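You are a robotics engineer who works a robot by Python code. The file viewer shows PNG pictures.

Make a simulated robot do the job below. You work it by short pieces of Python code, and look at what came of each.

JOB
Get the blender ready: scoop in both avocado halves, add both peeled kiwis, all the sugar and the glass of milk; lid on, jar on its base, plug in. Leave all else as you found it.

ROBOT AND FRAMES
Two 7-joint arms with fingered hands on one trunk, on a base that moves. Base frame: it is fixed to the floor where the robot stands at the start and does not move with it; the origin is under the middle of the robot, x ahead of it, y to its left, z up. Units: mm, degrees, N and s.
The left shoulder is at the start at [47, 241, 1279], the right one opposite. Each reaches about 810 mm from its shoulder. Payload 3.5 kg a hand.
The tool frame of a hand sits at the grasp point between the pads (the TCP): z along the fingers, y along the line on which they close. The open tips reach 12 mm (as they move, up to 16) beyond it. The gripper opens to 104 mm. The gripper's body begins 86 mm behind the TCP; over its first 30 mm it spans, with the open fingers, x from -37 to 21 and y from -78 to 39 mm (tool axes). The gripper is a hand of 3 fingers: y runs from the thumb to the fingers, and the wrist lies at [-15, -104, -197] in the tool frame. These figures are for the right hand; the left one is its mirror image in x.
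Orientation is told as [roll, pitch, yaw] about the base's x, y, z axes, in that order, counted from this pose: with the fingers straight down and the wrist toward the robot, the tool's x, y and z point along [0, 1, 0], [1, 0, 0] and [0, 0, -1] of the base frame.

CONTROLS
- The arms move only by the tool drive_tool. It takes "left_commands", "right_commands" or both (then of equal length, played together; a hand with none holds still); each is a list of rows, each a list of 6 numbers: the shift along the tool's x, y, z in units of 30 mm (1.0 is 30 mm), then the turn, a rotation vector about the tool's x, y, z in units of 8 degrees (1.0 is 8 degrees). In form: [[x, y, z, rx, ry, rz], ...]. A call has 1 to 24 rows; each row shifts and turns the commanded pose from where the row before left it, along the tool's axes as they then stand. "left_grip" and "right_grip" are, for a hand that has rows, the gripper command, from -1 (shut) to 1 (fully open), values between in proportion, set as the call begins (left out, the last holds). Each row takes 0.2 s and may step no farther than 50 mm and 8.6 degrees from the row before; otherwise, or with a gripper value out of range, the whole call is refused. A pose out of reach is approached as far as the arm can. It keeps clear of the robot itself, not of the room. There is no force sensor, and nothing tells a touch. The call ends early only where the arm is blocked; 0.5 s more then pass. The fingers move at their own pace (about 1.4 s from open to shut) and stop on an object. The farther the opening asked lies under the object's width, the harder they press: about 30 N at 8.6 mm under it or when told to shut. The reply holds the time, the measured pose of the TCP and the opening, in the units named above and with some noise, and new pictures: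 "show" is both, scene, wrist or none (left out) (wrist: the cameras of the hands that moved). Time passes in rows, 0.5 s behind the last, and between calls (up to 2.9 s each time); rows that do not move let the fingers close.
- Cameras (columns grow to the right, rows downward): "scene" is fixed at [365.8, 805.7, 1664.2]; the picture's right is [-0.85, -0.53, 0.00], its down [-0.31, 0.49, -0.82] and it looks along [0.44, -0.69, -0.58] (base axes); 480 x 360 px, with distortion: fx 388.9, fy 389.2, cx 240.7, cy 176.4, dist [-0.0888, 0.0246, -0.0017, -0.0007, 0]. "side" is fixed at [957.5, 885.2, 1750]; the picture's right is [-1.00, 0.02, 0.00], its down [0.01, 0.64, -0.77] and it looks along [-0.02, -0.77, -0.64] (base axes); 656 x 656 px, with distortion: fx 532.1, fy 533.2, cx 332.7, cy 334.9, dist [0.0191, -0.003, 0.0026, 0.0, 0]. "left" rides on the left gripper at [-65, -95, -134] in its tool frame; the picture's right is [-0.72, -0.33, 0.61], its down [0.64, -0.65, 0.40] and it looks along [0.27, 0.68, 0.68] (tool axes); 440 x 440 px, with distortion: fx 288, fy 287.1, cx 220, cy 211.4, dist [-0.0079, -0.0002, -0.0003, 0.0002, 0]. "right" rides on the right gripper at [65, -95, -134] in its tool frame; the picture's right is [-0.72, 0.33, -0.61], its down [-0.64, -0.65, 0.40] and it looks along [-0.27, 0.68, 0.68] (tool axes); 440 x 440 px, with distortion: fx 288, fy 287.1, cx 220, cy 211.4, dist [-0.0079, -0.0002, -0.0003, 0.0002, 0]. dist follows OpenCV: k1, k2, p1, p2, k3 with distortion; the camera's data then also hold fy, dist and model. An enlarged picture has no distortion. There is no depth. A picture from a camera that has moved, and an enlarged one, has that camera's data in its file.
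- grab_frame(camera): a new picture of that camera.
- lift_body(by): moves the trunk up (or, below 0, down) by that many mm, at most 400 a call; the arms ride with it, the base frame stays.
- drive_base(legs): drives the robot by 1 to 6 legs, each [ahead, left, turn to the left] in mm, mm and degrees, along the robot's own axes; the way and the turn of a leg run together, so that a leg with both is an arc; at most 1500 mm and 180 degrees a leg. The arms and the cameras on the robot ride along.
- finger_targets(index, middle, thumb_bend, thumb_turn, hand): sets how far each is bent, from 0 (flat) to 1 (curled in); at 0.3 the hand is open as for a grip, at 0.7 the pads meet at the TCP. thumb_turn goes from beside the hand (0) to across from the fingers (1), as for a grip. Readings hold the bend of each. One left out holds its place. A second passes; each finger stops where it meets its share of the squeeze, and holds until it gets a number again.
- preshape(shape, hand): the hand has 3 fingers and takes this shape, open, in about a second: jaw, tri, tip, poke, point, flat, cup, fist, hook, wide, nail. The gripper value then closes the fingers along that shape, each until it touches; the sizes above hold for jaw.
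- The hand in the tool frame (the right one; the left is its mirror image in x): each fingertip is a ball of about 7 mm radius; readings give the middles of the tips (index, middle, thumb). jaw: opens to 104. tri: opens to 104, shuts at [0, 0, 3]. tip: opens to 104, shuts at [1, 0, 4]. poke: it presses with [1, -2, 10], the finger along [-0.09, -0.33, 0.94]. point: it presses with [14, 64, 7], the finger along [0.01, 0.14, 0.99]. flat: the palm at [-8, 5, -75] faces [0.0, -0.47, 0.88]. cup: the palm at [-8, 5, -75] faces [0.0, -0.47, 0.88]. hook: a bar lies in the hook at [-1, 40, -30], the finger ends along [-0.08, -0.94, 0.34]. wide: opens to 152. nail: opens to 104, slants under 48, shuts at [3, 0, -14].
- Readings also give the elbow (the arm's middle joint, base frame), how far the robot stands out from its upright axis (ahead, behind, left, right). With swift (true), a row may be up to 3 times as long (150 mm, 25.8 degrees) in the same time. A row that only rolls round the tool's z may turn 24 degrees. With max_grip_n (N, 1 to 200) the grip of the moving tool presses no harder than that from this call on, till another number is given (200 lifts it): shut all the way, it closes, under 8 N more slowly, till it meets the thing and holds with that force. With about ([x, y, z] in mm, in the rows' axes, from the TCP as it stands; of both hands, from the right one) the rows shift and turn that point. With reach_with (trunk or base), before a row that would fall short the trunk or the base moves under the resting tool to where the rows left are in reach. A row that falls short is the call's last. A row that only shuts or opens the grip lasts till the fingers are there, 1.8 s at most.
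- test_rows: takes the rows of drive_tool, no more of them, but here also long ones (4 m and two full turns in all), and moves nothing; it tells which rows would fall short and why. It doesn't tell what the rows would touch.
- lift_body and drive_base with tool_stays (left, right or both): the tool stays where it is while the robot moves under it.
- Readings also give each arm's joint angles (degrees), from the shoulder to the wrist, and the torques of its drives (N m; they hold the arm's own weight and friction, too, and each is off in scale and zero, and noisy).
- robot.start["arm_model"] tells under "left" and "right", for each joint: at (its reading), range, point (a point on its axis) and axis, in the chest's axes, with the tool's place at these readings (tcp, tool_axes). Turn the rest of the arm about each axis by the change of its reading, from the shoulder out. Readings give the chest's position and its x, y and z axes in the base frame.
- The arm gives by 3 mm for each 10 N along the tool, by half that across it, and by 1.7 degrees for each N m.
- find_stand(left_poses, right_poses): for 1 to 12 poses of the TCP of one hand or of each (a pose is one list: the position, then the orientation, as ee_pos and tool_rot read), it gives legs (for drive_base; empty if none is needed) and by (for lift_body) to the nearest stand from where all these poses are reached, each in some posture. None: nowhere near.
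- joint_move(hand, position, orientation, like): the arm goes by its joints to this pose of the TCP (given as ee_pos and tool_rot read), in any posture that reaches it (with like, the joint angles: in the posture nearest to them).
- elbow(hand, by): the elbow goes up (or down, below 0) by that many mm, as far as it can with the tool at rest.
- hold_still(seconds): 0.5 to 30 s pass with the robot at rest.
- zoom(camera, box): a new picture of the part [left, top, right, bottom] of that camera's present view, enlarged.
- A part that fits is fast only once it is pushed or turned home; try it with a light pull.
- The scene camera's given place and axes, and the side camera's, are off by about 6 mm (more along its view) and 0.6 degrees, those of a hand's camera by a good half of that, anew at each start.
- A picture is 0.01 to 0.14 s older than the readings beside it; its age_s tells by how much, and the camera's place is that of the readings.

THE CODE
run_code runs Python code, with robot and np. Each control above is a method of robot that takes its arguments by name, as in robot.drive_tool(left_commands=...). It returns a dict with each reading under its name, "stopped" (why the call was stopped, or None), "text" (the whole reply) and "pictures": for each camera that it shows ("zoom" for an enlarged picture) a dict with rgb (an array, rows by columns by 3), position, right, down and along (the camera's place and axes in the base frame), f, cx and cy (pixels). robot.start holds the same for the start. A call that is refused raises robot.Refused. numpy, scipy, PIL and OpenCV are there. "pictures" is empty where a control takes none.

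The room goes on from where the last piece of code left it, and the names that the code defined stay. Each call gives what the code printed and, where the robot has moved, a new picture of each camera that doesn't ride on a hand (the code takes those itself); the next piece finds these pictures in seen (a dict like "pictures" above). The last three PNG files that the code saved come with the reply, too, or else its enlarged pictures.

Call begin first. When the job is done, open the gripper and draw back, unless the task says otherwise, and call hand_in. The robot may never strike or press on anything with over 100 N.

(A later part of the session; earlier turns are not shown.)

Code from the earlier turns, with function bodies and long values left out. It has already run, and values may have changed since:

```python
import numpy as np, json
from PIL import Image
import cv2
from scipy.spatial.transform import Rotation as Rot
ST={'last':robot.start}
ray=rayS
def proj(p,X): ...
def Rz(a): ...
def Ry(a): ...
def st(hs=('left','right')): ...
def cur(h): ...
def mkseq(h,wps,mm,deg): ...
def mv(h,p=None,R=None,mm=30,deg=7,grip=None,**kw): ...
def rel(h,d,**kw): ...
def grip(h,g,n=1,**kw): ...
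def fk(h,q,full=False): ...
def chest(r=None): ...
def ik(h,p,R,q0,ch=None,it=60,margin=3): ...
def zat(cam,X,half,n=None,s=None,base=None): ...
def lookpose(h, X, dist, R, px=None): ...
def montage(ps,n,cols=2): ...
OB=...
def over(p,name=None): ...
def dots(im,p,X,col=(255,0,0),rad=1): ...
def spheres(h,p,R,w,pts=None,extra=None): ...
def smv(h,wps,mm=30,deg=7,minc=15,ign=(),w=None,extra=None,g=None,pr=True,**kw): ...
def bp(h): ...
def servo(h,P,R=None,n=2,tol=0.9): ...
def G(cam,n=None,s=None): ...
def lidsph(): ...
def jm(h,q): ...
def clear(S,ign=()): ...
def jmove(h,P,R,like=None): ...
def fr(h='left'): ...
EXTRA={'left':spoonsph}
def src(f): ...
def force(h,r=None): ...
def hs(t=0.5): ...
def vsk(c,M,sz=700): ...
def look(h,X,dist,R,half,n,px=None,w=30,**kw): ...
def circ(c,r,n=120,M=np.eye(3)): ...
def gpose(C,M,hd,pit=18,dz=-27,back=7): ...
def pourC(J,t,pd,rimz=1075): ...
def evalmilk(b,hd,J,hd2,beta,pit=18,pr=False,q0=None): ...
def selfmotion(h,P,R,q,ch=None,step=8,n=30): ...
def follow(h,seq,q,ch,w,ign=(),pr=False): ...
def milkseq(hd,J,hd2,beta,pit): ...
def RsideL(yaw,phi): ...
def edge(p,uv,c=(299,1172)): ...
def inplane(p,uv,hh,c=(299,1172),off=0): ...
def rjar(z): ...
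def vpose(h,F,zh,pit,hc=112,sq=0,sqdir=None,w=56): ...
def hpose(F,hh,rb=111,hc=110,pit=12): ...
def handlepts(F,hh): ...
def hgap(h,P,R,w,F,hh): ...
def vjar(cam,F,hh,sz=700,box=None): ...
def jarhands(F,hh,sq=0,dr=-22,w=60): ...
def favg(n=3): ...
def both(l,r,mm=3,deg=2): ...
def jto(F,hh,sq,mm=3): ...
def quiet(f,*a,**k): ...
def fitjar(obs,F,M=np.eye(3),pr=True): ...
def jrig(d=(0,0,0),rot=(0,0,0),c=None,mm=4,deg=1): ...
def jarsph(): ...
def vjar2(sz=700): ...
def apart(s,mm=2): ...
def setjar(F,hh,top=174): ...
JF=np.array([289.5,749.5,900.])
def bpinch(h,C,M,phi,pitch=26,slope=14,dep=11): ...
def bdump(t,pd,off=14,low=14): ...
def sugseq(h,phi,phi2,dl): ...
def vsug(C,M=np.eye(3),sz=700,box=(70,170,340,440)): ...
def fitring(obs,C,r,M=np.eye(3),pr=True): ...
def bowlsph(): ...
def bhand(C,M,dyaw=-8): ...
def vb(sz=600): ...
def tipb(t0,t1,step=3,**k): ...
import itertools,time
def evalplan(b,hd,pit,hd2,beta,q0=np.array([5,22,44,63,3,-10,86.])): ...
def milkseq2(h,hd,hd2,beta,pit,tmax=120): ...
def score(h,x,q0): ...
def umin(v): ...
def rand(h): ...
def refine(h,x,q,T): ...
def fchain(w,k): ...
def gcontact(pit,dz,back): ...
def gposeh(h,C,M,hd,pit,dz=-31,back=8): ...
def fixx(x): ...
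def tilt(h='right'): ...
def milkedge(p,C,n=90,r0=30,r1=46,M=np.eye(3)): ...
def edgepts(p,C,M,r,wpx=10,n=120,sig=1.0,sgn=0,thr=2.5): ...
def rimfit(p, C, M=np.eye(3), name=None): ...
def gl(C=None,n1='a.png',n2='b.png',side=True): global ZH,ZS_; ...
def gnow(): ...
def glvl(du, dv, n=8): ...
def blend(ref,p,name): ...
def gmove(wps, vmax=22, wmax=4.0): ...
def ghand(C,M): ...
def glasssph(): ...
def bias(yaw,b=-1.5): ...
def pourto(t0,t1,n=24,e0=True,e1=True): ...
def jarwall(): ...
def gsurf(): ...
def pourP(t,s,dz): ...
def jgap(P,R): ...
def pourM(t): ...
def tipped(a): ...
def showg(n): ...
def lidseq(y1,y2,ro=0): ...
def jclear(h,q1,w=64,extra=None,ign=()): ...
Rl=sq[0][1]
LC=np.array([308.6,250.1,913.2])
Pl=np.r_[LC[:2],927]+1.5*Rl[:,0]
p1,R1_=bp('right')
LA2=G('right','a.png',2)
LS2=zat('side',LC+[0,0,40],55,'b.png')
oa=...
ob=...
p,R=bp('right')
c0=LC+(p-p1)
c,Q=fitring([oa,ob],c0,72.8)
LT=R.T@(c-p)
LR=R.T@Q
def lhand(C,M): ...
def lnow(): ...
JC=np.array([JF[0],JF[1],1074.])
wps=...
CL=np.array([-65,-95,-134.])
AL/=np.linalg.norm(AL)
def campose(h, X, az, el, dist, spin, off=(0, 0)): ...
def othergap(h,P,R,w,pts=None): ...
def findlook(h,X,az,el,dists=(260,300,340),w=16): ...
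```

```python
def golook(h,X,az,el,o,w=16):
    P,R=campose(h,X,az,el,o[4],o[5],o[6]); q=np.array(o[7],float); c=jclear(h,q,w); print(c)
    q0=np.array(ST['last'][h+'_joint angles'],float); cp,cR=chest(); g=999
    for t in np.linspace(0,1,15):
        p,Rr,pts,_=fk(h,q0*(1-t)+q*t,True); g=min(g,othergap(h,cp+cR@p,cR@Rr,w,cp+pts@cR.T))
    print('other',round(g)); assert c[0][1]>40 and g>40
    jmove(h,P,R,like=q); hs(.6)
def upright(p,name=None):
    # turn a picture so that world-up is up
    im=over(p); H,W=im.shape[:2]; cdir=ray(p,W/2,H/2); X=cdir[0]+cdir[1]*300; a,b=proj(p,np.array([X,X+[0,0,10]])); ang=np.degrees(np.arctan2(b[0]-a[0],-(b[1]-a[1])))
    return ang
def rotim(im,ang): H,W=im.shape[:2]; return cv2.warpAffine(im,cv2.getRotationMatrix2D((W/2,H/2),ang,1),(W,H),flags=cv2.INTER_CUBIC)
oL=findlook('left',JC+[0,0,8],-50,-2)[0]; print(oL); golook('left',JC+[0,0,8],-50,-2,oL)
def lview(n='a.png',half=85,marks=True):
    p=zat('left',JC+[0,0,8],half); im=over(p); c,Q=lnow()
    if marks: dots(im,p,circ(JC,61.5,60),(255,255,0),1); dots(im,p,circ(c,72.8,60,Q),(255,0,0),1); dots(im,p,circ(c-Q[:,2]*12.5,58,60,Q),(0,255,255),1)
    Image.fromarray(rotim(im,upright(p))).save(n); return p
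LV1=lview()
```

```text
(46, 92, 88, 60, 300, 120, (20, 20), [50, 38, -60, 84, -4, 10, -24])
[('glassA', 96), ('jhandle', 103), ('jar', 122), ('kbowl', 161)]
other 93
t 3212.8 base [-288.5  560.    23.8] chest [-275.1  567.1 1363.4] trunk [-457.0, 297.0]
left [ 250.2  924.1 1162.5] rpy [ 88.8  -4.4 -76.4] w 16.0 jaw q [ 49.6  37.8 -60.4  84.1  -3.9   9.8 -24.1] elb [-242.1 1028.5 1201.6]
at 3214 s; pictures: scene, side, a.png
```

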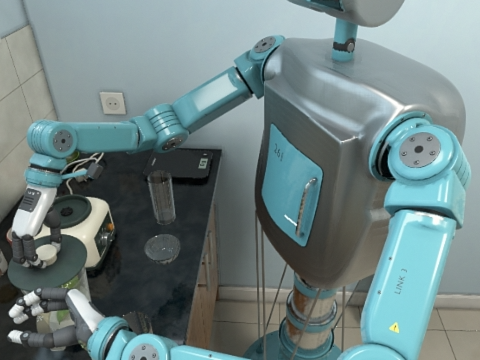

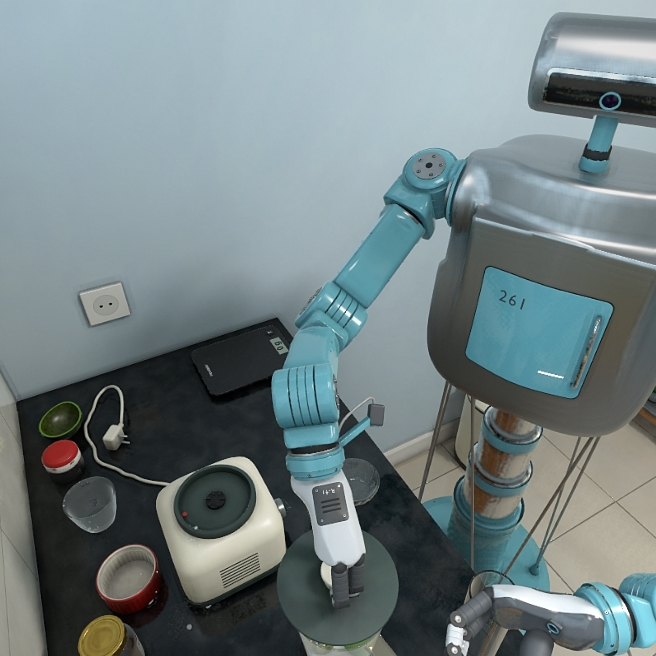

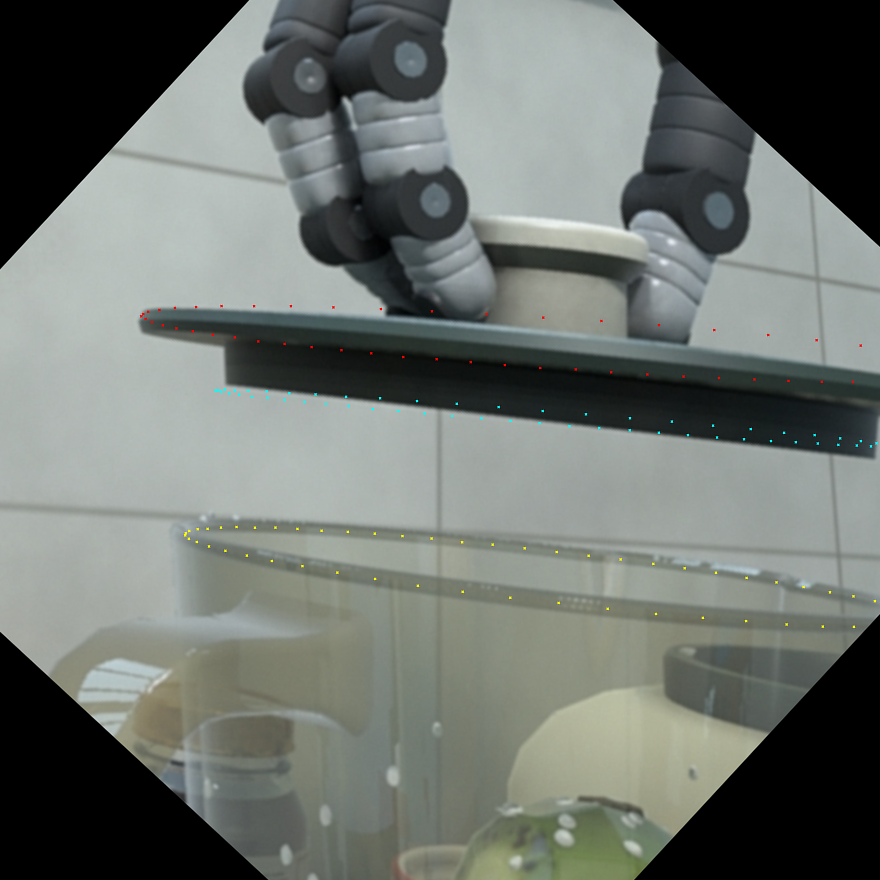

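```python
def rect(p,X,half,W=1000,H=560,up=(0,0,1.)):
    o=np.array(p['position'],float); d=np.array(X,float)-o; D=np.linalg.norm(d); d/=D; r=np.cross(d,up); r/=np.linalg.norm(r); dn=np.cross(d,r); s=2*half/W
    jj,ii=np.meshgrid(np.arange(W)-W/2,np.arange(H)-H/2); Xs=np.array(X)+(jj[...,None]*r+ii[...,None]*dn)*s
    uv=proj(p,Xs.reshape(-1,3)).reshape(H,W,2).astype('float32'); im=cv2.remap(over(p),uv[...,0],uv[...,1],cv2.INTER_CUBIC)
    return dict(rgb=im,position=o,right=r,down=dn,along=d,f=D/s,cx=W/2,cy=H/2,s=1)
def lview(n='a.png',marks=True,X=None):
    X=JC+[0,0,10] if X is None else X
    p=rect(zat('left',X,105),X,90); im=over(p); c,Q=lnow()
    if marks: dots(im,p,circ(JC,61.5,60),(255,255,0),1); dots(im,p,circ(c,72.8,60,Q),(255,0,0),1); dots(im,p,circ(c-Q[:,2]*12.5,58,60,Q),(0,255,255),1)
    Image.fromarray(im).save(n); return p
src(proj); print({k:(v if k!='rgb' else 0) for k,v in LV1.items()})
LV1=lview()
```

```text
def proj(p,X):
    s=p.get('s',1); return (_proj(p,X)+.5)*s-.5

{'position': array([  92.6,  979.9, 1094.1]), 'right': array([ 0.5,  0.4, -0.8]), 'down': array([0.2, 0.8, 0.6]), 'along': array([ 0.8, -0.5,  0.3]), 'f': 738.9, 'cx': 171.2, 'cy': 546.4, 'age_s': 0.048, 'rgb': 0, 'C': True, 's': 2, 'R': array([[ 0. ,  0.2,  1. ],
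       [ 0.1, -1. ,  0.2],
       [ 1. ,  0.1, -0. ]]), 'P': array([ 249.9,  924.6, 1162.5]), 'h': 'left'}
at 3220 s; pictures: a.png
```

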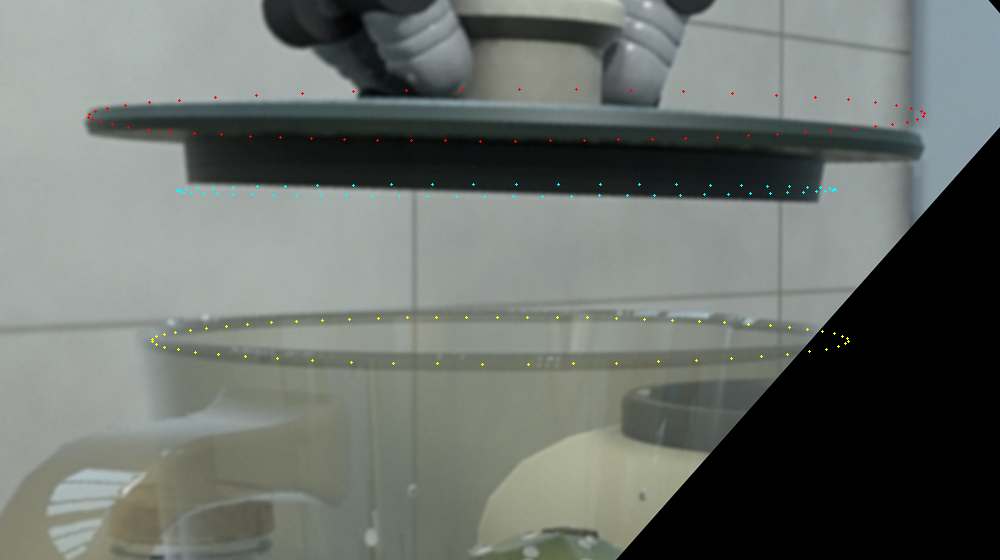

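```python
LR=Rl.T.copy(); mv('right',*lhand(JC+[0,0,28],Rz(40)),4,1)
smv('left',[campose('left',JC+[0,0,8],-50,-2,310,120,(8,20))],10,3,w=16,minc=40); hs(.6)
LV1=lview(); g=G('left','b.png',2)
```

```text
left ikerr 0.0 q [ 54.5  41.5 -67.8  82.7  -3.9  23.4 -19.4] elb [-244.2 1040.5 1222.8] [('glassA', (93, 3, 0)), ('jhandle', (95, 3, 9)), ('jar', (111, 3, 9)), ('kbowl', (161, 0, 39))]
at 3229 s; pictures: scene, side, a.png, b.png
```

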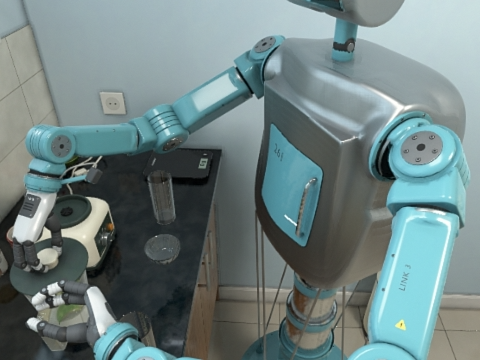

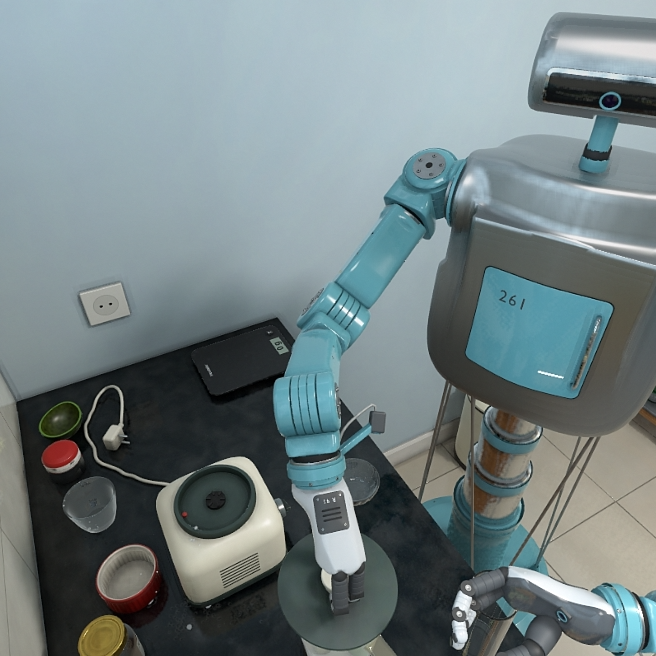

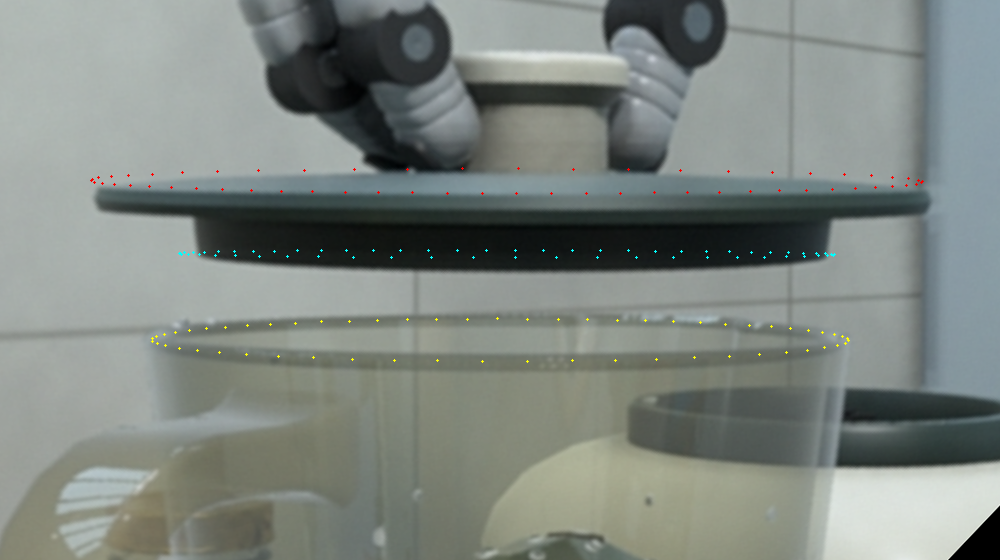

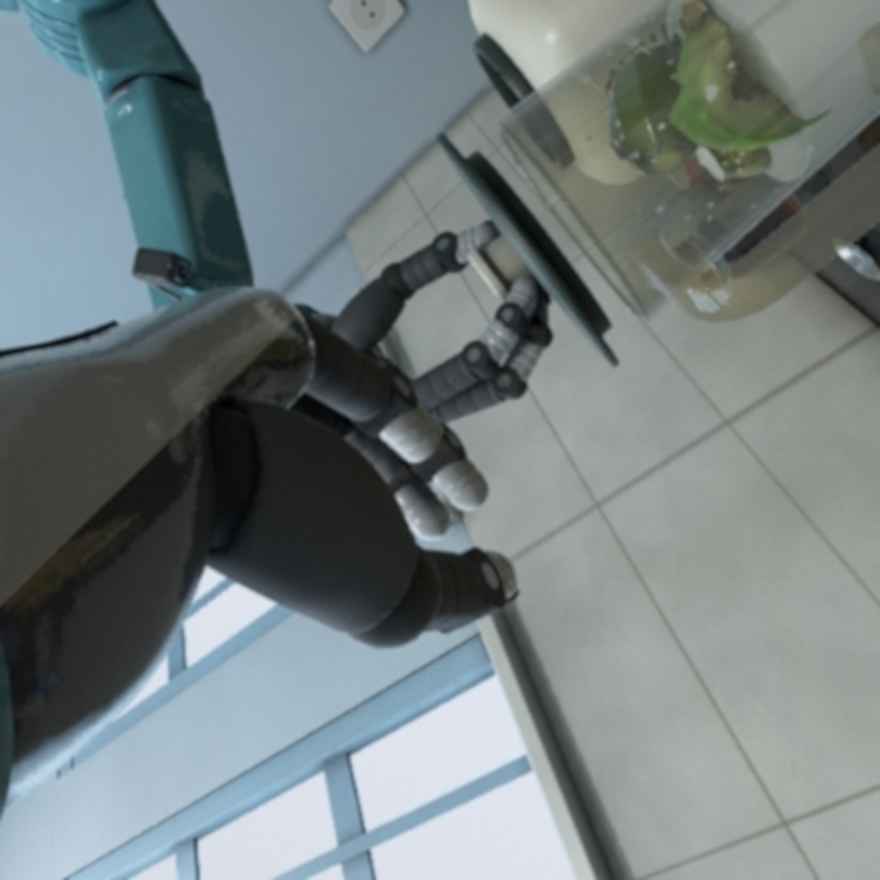

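```python
rel('right',-2.7*LV1['right']*[1,1,0]+[0,0,-6],mm=2); hs(.6); LV1=lview('a.png',False); print(bp('right')[0],cur('right')[0])
oL2=findlook('left',JC+[0,0,8],15,-2,dists=(320,350)); print(oL2)
```

```text
[ 289.1  751.9 1108.8] [ 289.6  752.3 1108.9]
[(46, 140, 71, 23, 350, 120, (-20, 20), [6, 0, -59, 117, -57, -46, -36]), (44, 131, 72, 22, 350, 90, (-20, 20), [3, 3, -49, 122, -33, -35, -27]), (43, 76, 87, 28, 320, 270, (-20, 0), [35, 5, -93, 75, -84, -64, -117])]
at 3237 s; pictures: scene, side, a.png
```

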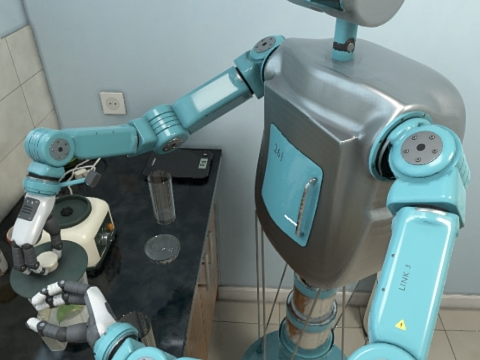

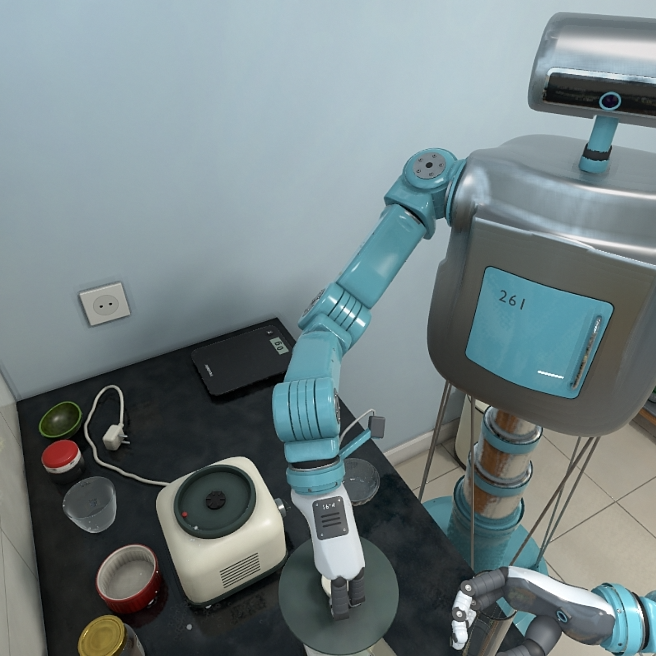

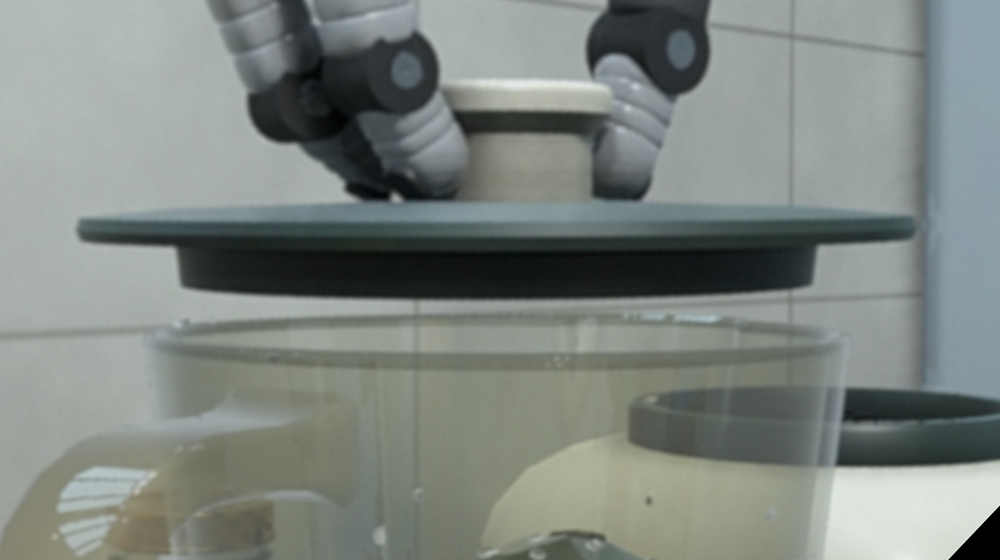

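```python
QL1=np.array(ST['last']['left_joint angles'],float); PL1=cur('left')
try:
    golook('left',JC+[0,0,8],15,-2,oL2[0]); LV2=lview('a.png',False)
except Exception as e: print('ERR',e)
```

```text
[('glassA', -1), ('jar', 10), ('jhandle', 48), ('spout', 68)]
other -1
ERR
at 3237 s; pictures: none, as the robot has not moved
```

```python
def chk(h,wps,w=16,mm=25,deg=6,extra=None,ign=()):
    seq=mkseq(h,wps,mm,deg); q=np.array(ST['last'][h+'_joint angles'],float); g=999; mc=(999,''); em=0; mj=99
    for P,R in seq:
        q,e,ea,pts=ik(h,P,R,q); em=max(em,e+3*ea); mj=min(mj,jm(h,q)); g=min(g,othergap(h,P,R,w,pts)); mc=min(mc,min((round(v[0]),k) for k,v in clear(spheres(h,P,R,w,pts,extra),ign).items()))
    return round(em),round(mj),round(g),mc,q.round().astype(int).tolist()
X=JC+[0,0,8]
for azf,df,sp,off in ((10,330,120,(8,20)),(10,330,120,(-10,20)),(10,330,90,(-10,20)),(5,330,120,(0,20)),(0,330,120,(8,20)),(15,340,150,(0,10))):
    wps=[campose('left',X,-50,-16,340,120,(8,20)),campose('left',X,-20,-16,340,(120+sp)/2,(8,20)),campose('left',X,azf,-14,df,sp,off),campose('left',X,azf,-2,df,sp,off)]
    print(azf,df,sp,off,chk('left',wps),wps[-1][0].round())
```

```text
10 330 120 (8, 20) (0, 3, 36, (108, 'glassA'), [64, 9, -105, 114, -33, -111, 9]) [ 108.  769. 1163.]
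10 330 120 (-10, 20) (0, 17, 22, (108, 'jhandle'), [69, 11, -111, 117, -32, -97, 14]) [ 125.  721. 1163.]
10 330 90 (-10, 20) (0, 17, 19, (108, 'jar'), [59, 24, -99, 122, -38, -75, 35]) [ 130.  726. 1147.]
5 330 120 (0, 20) (0, 16, 35, (108, 'jhandle'), [70, 15, -111, 120, -32, -99, 15]) [ 118.  763. 1163.]
0 330 120 (8, 20) (0, 16, 54, (101, 'glassA'), [70, 21, -110, 121, -33, -99, 15]) [ 114.  800. 1163.]
15 340 150 (0, 10) (16, 3, 53, (108, 'jar'), [94, -20, -132, 99, 22, -112, 23]) [ 119.  721. 1147.]
at 3237 s; pictures: none, as the robot has not moved
```

```python
azf,df,sp,off=0,330,120,(8,20)
LW=[campose('left',X,-50,-16,340,120,(8,20)),campose('left',X,-20,-16,340,120,(8,20)),campose('left',X,azf,-14,df,sp,off),campose('left',X,azf,-2,df,sp,off)]
smv('left',LW,20,5,w=16,minc=40); hs(.6); st(['left']); LV2=lview('a.png',False); LS3=zat('side',JC+[0,0,10],75,'b.png')
```

```text
left ikerr 0.1 q [  69.5   20.8 -109.7  121.4  -33.2  -98.8   15.1] elb [-144.2  977.2 1241.9] [('glassA', (101, 16, 29)), ('jhandle', (108, 0, 9)), ('jar', (122, 0, 9)), ('kbowl', (182, 0, 39))]
t 3244.4 base [-288.5  560.    23.8] chest [-275.1  567.  1363.2] trunk [-457.0, 297.0]
left [ 114.7  800.3 1162.9] rpy [ 89.   -4.6 -38.3] w 16.0 jaw q [  69.1   20.8 -109.3  121.3  -33.6  -98.5   14.7] elb [-148.1  980.  1238.8]
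at 3248 s; pictures: scene, side, a.png, b.png
```

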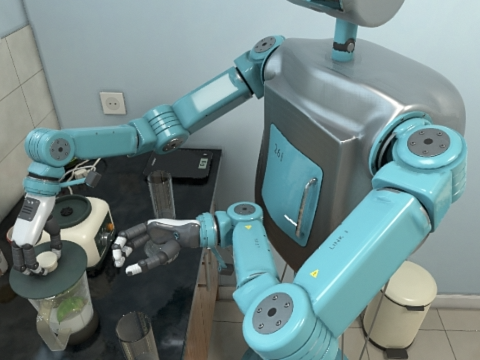

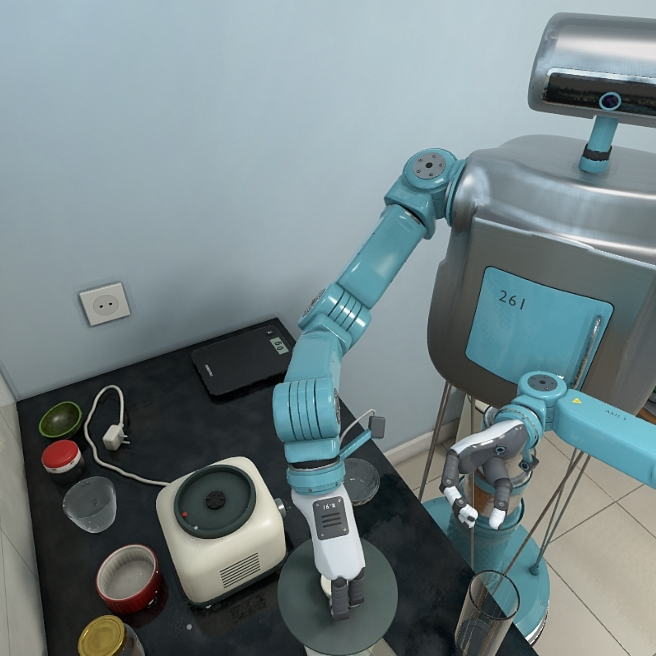

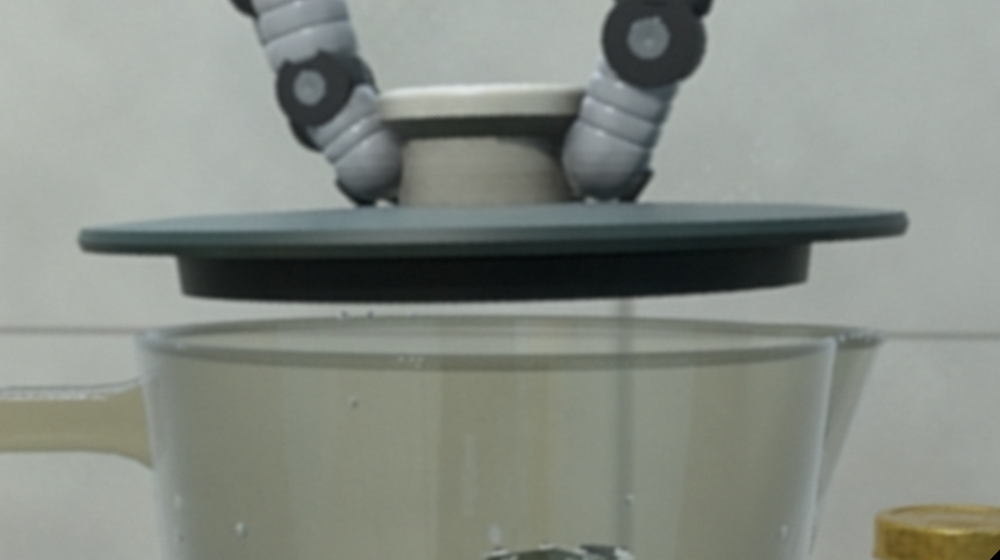

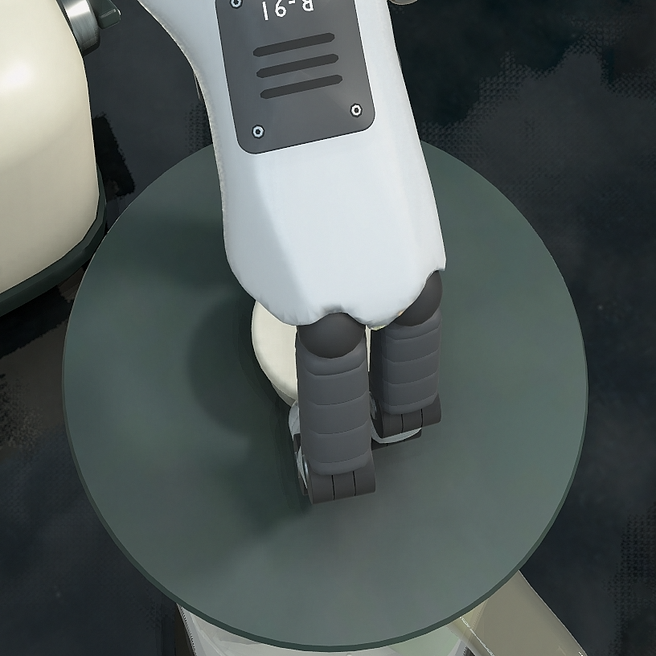

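```python
def lfix(d,du=0,dv=0,mm=1.5):
    C=lnow()[0]; P,R=cur('right'); Q=Rot.from_rotvec(np.radians([dv,-du,0])).as_matrix(); mv('right',C+Q@(P-C)+d,Q@R,mm,.5)
lfix([-1.5,1.35,-4],-0.9,1.2); hs(.6); lview('a.png',False); 
def fav(h,n=2):
    L=[]
    for i in range(n): hs(.5); L.append(force(h))
    return np.mean(L,0)
F0=fav('right'); lfix([0,0,-7]); print(fav('right')-F0,bp('right')[0],cur('right')[0]); lview('b.png',False); fr('right')
```

```text
[ 0.1  0.1 -0. ] [ 286.6  754.2 1097.9] [ 288.3  753.3 1097.9]
26.3 [[5.1, 17.7, 4.1], [-10.5, 19.0, 3.0], [0.4, -23.4, 2.6]] [0.62, 0.61, 0.57, 1.0]
at 3262 s; pictures: scene, side, a.png, b.png
```

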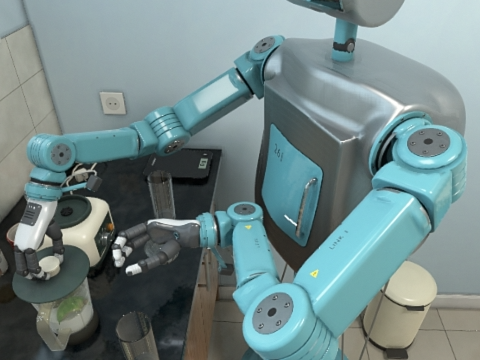

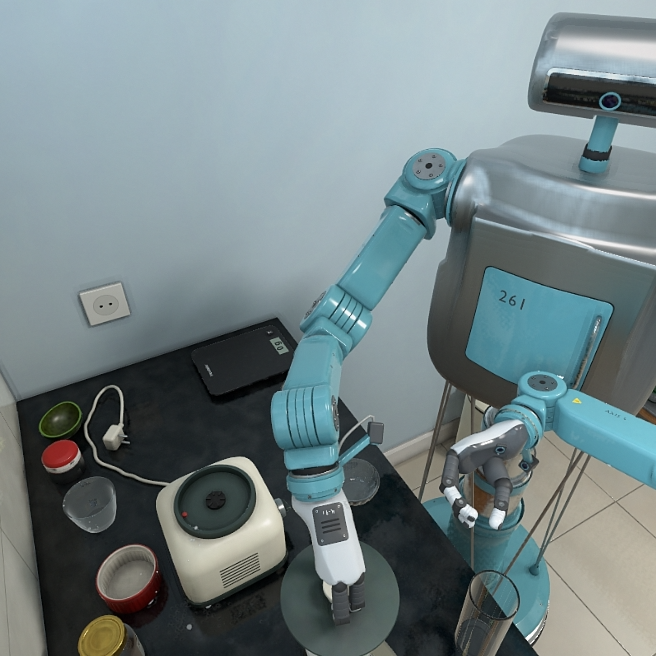

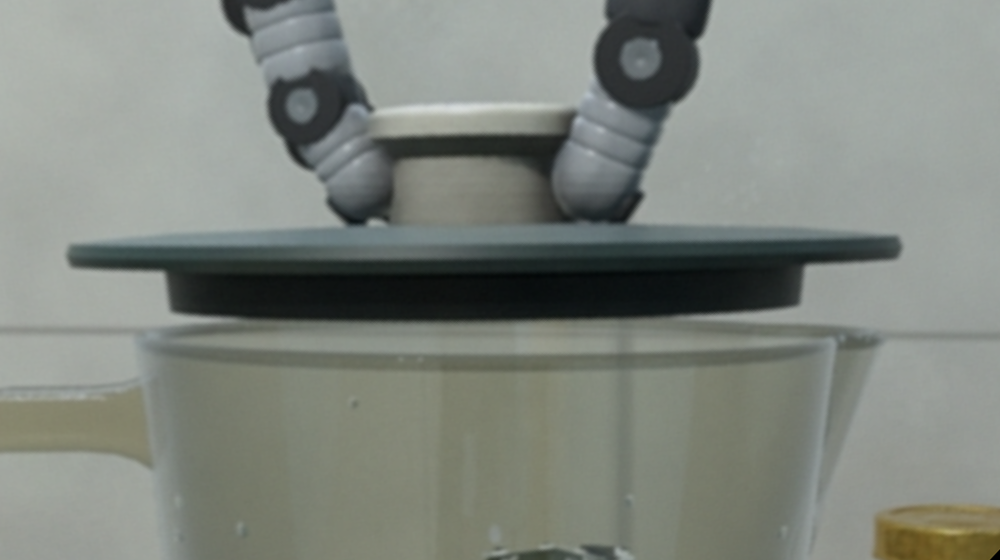

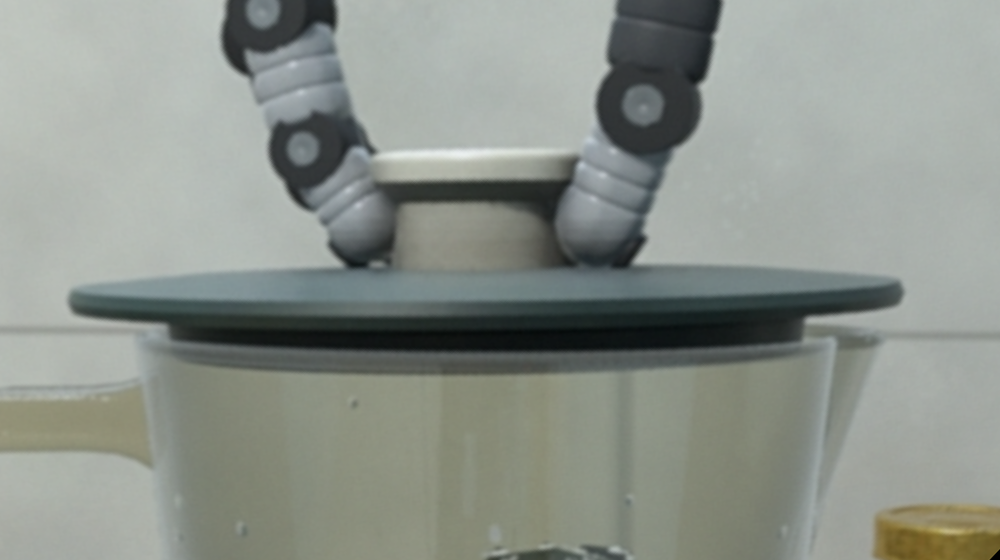

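```python
lfix([0,0,-1.5],0,0.5); ims=[]
for k in range(4):
    f=fav('right')-F0; print(k,f.round(1),bp('right')[0],cur('right')[0][2].round(1)); fr('right'); ims.append(lview('a.png',False)['rgb'][200:420])
    if f[2]<-12 or k==3: break
    lfix([0,0,-2],mm=.7)
montage(ims,'a.png',1)
```

```text
0 [-0.1  0.4 -0.4] [ 286.3  753.5 1096.4] 1096.4
25.7 [[5.1, 17.7, 4.1], [-11.5, 18.6, 3.6], [0.4, -23.4, 2.6]] [0.62, 0.61, 0.58, 1.0]
1 [ 0.1  0.  -0.5] [ 287.2  753.3 1094.9] 1094.4
26.6 [[5.1, 17.7, 4.1], [-10.5, 19.0, 2.2], [1.4, -23.1, 2.2]] [0.62, 0.62, 0.58, 1.0]
2 [-0.1  0.7 -1.4] [ 286.8  752.9 1093.5] 1092.4
26.6 [[5.1, 17.7, 4.1], [-10.5, 19.0, 2.2], [-0.4, -23.4, 3.1]] [0.62, 0.62, 0.58, 1.0]
  dev right [-0.7 -0.6  3. ] 0.3
3 [ 0.3  1.  -5.7] [ 286.8  752.9 1093.4] 1090.4
26.7 [[5.1, 17.7, 4.1], [-10.5, 19.0, 2.2], [-0.4, -23.4, 3.1]] [0.62, 0.61, 0.58, 1.0]
at 3285 s; pictures: scene, side, a.png
```

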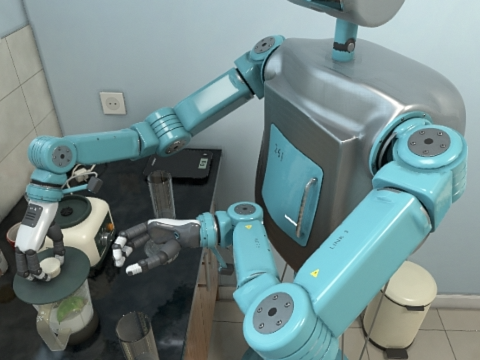

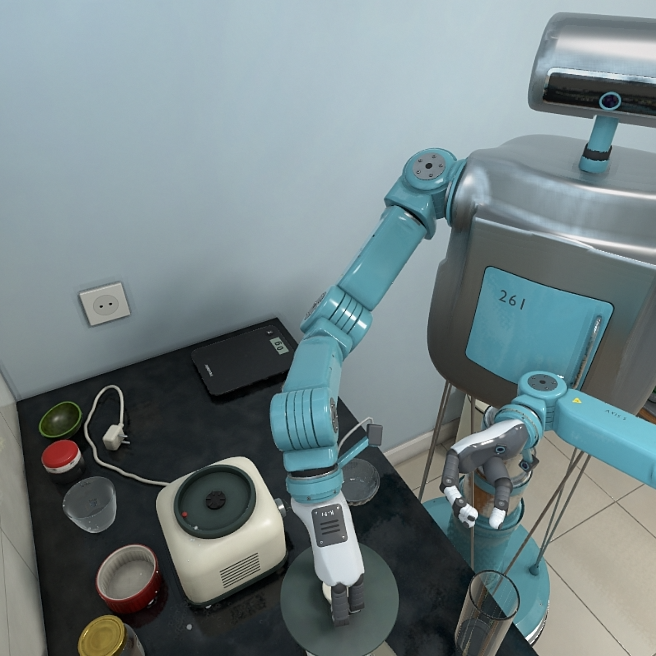

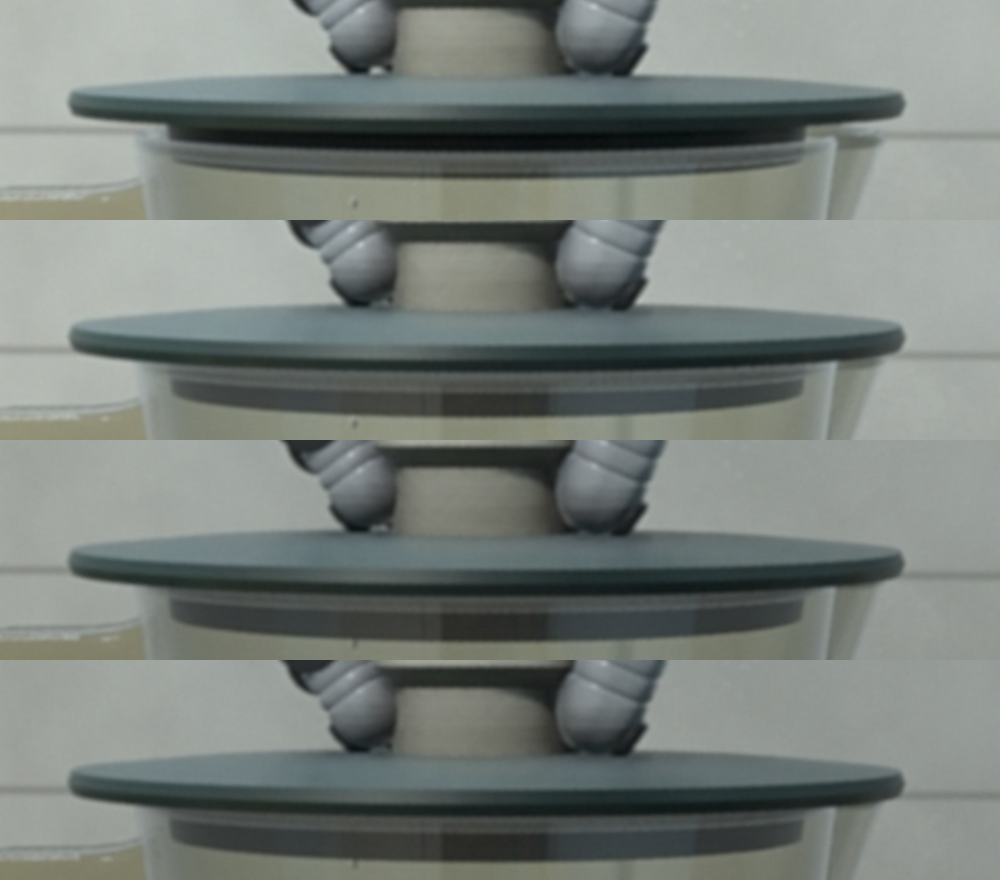

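```python
ims=[]
for k in range(5):
    quiet(rel,'right',[0,0,-3],mm=1); f=fav('right',1)-F0; print(k,f.round(1),bp('right')[0],cur('right')[0][2].round(1),chest()[0]); fr('right'); ims.append(lview('a.png',False)['rgb'][220:400])
    if f[2]<-33 or np.hypot(*f[:2])>8: break
montage(ims,'a.png',1)
```

```text
0 [ 0.4  1.6 -8.3] [ 286.7  753.  1093.3] 1087.4 [-276.5  567.2 1362.6]
26.7 [[5.1, 17.7, 4.1], [-10.5, 19.0, 2.2], [-0.4, -23.4, 3.1]] [0.62, 0.62, 0.58, 1.0]
1 [  0.5   2.7 -12.8] [ 286.7  753.1 1093.2] 1084.4 [-276.9  566.9 1362.7]
26.8 [[5.1, 17.7, 4.1], [-10.5, 19.0, 2.2], [-0.4, -23.4, 3.1]] [0.62, 0.62, 0.57, 1.0]
2 [  1.    3.8 -17.2] [ 287.4  753.3 1092.7] 1081.4 [-277.7  567.1 1363.4]
26.5 [[5.1, 17.7, 4.1], [-11.0, 19.3, 4.6], [0.0, -22.9, 1.9]] [0.62, 0.61, 0.56, 1.0]
3 [  1.3   5.  -21.9] [ 287.1  753.5 1092.4] 1078.4 [-278.2  566.9 1363.4]
26.7 [[5.1, 17.7, 4.1], [-11.0, 19.3, 4.6], [0.1, -22.7, 1.8]] [0.62, 0.61, 0.56, 1.0]
4 [  1.7   6.2 -26.5] [ 287.1  753.6 1092.3] 1075.4 [-278.1  565.9 1364.4]
27.1 [[5.1, 17.7, 4.1], [-11.0, 19.3, 4.6], [-0.5, -23.9, 1.5]] [0.62, 0.61, 0.56, 1.0]
at 3310 s; pictures: scene, side, a.png
```

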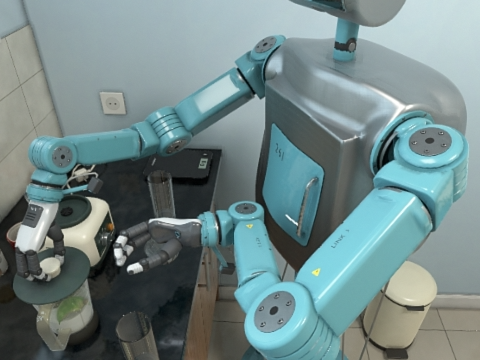

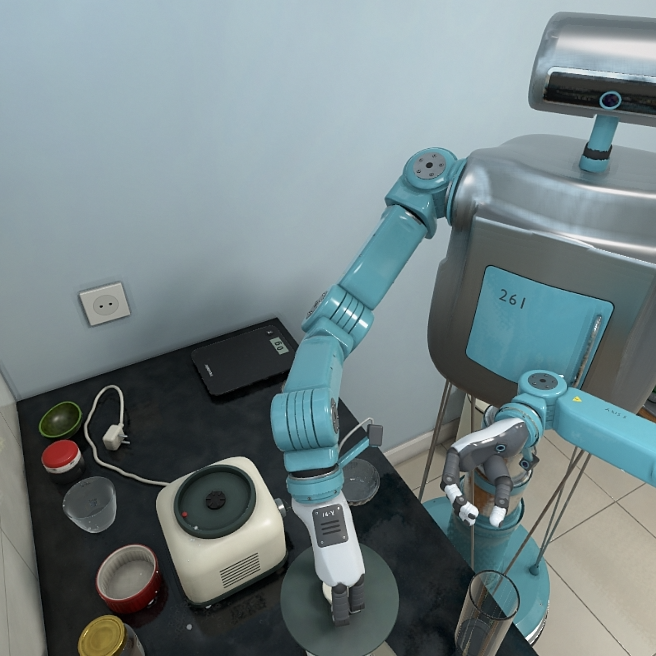

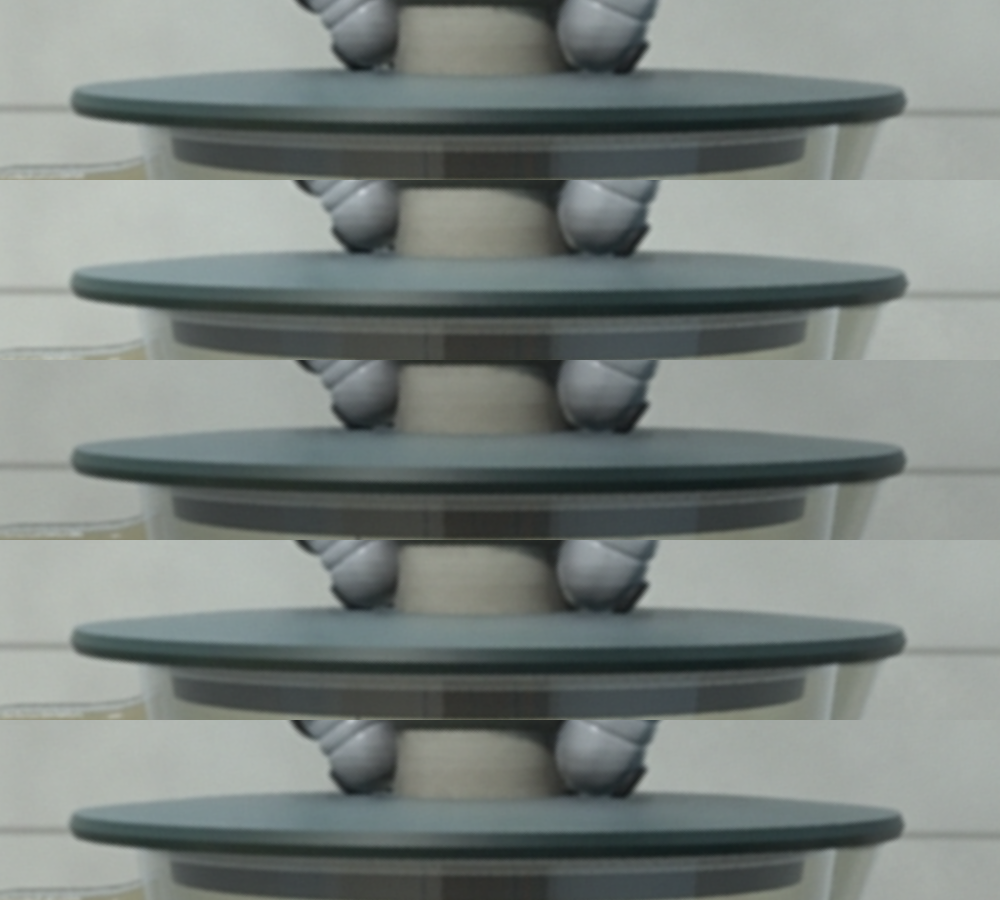

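```python
ims=[]
quiet(rel,'right',[0,0,17],mm=2); f=fav('right',1)-F0; print(f.round(1),bp('right')[0],cur('right')[0][2].round(1)); ims.append(lview('a.png',False)['rgb'][220:400])
for k in range(3):
    quiet(rel,'right',[0,0,2],mm=.7); f=fav('right',1)-F0; print(k,f.round(1),bp('right')[0],cur('right')[0][2].round(1)); fr('right'); ims.append(lview('a.png',False)['rgb'][220:400])
    if f[2]>6: break
montage(ims,'a.png',1)
```

```text
[-0.1 -0.2 -1.1] [ 286.9  752.7 1092.8] 1092.4
0 [ 0.5 -0.1  3.6] [ 286.9  752.8 1092.9] 1094.4
26.5 [[5.1, 17.7, 4.1], [-11.0, 19.3, 4.6], [0.4, -23.7, 2.2]] [0.62, 0.61, 0.56, 1.0]
1 [-0.3 -1.2  8.8] [ 286.8  753.3 1093.2] 1096.4
26.1 [[5.1, 17.7, 4.1], [-11.0, 19.3, 4.6], [0.4, -23.7, 2.2]] [0.61, 0.61, 0.56, 1.0]
at 3329 s; pictures: scene, side, a.png
```

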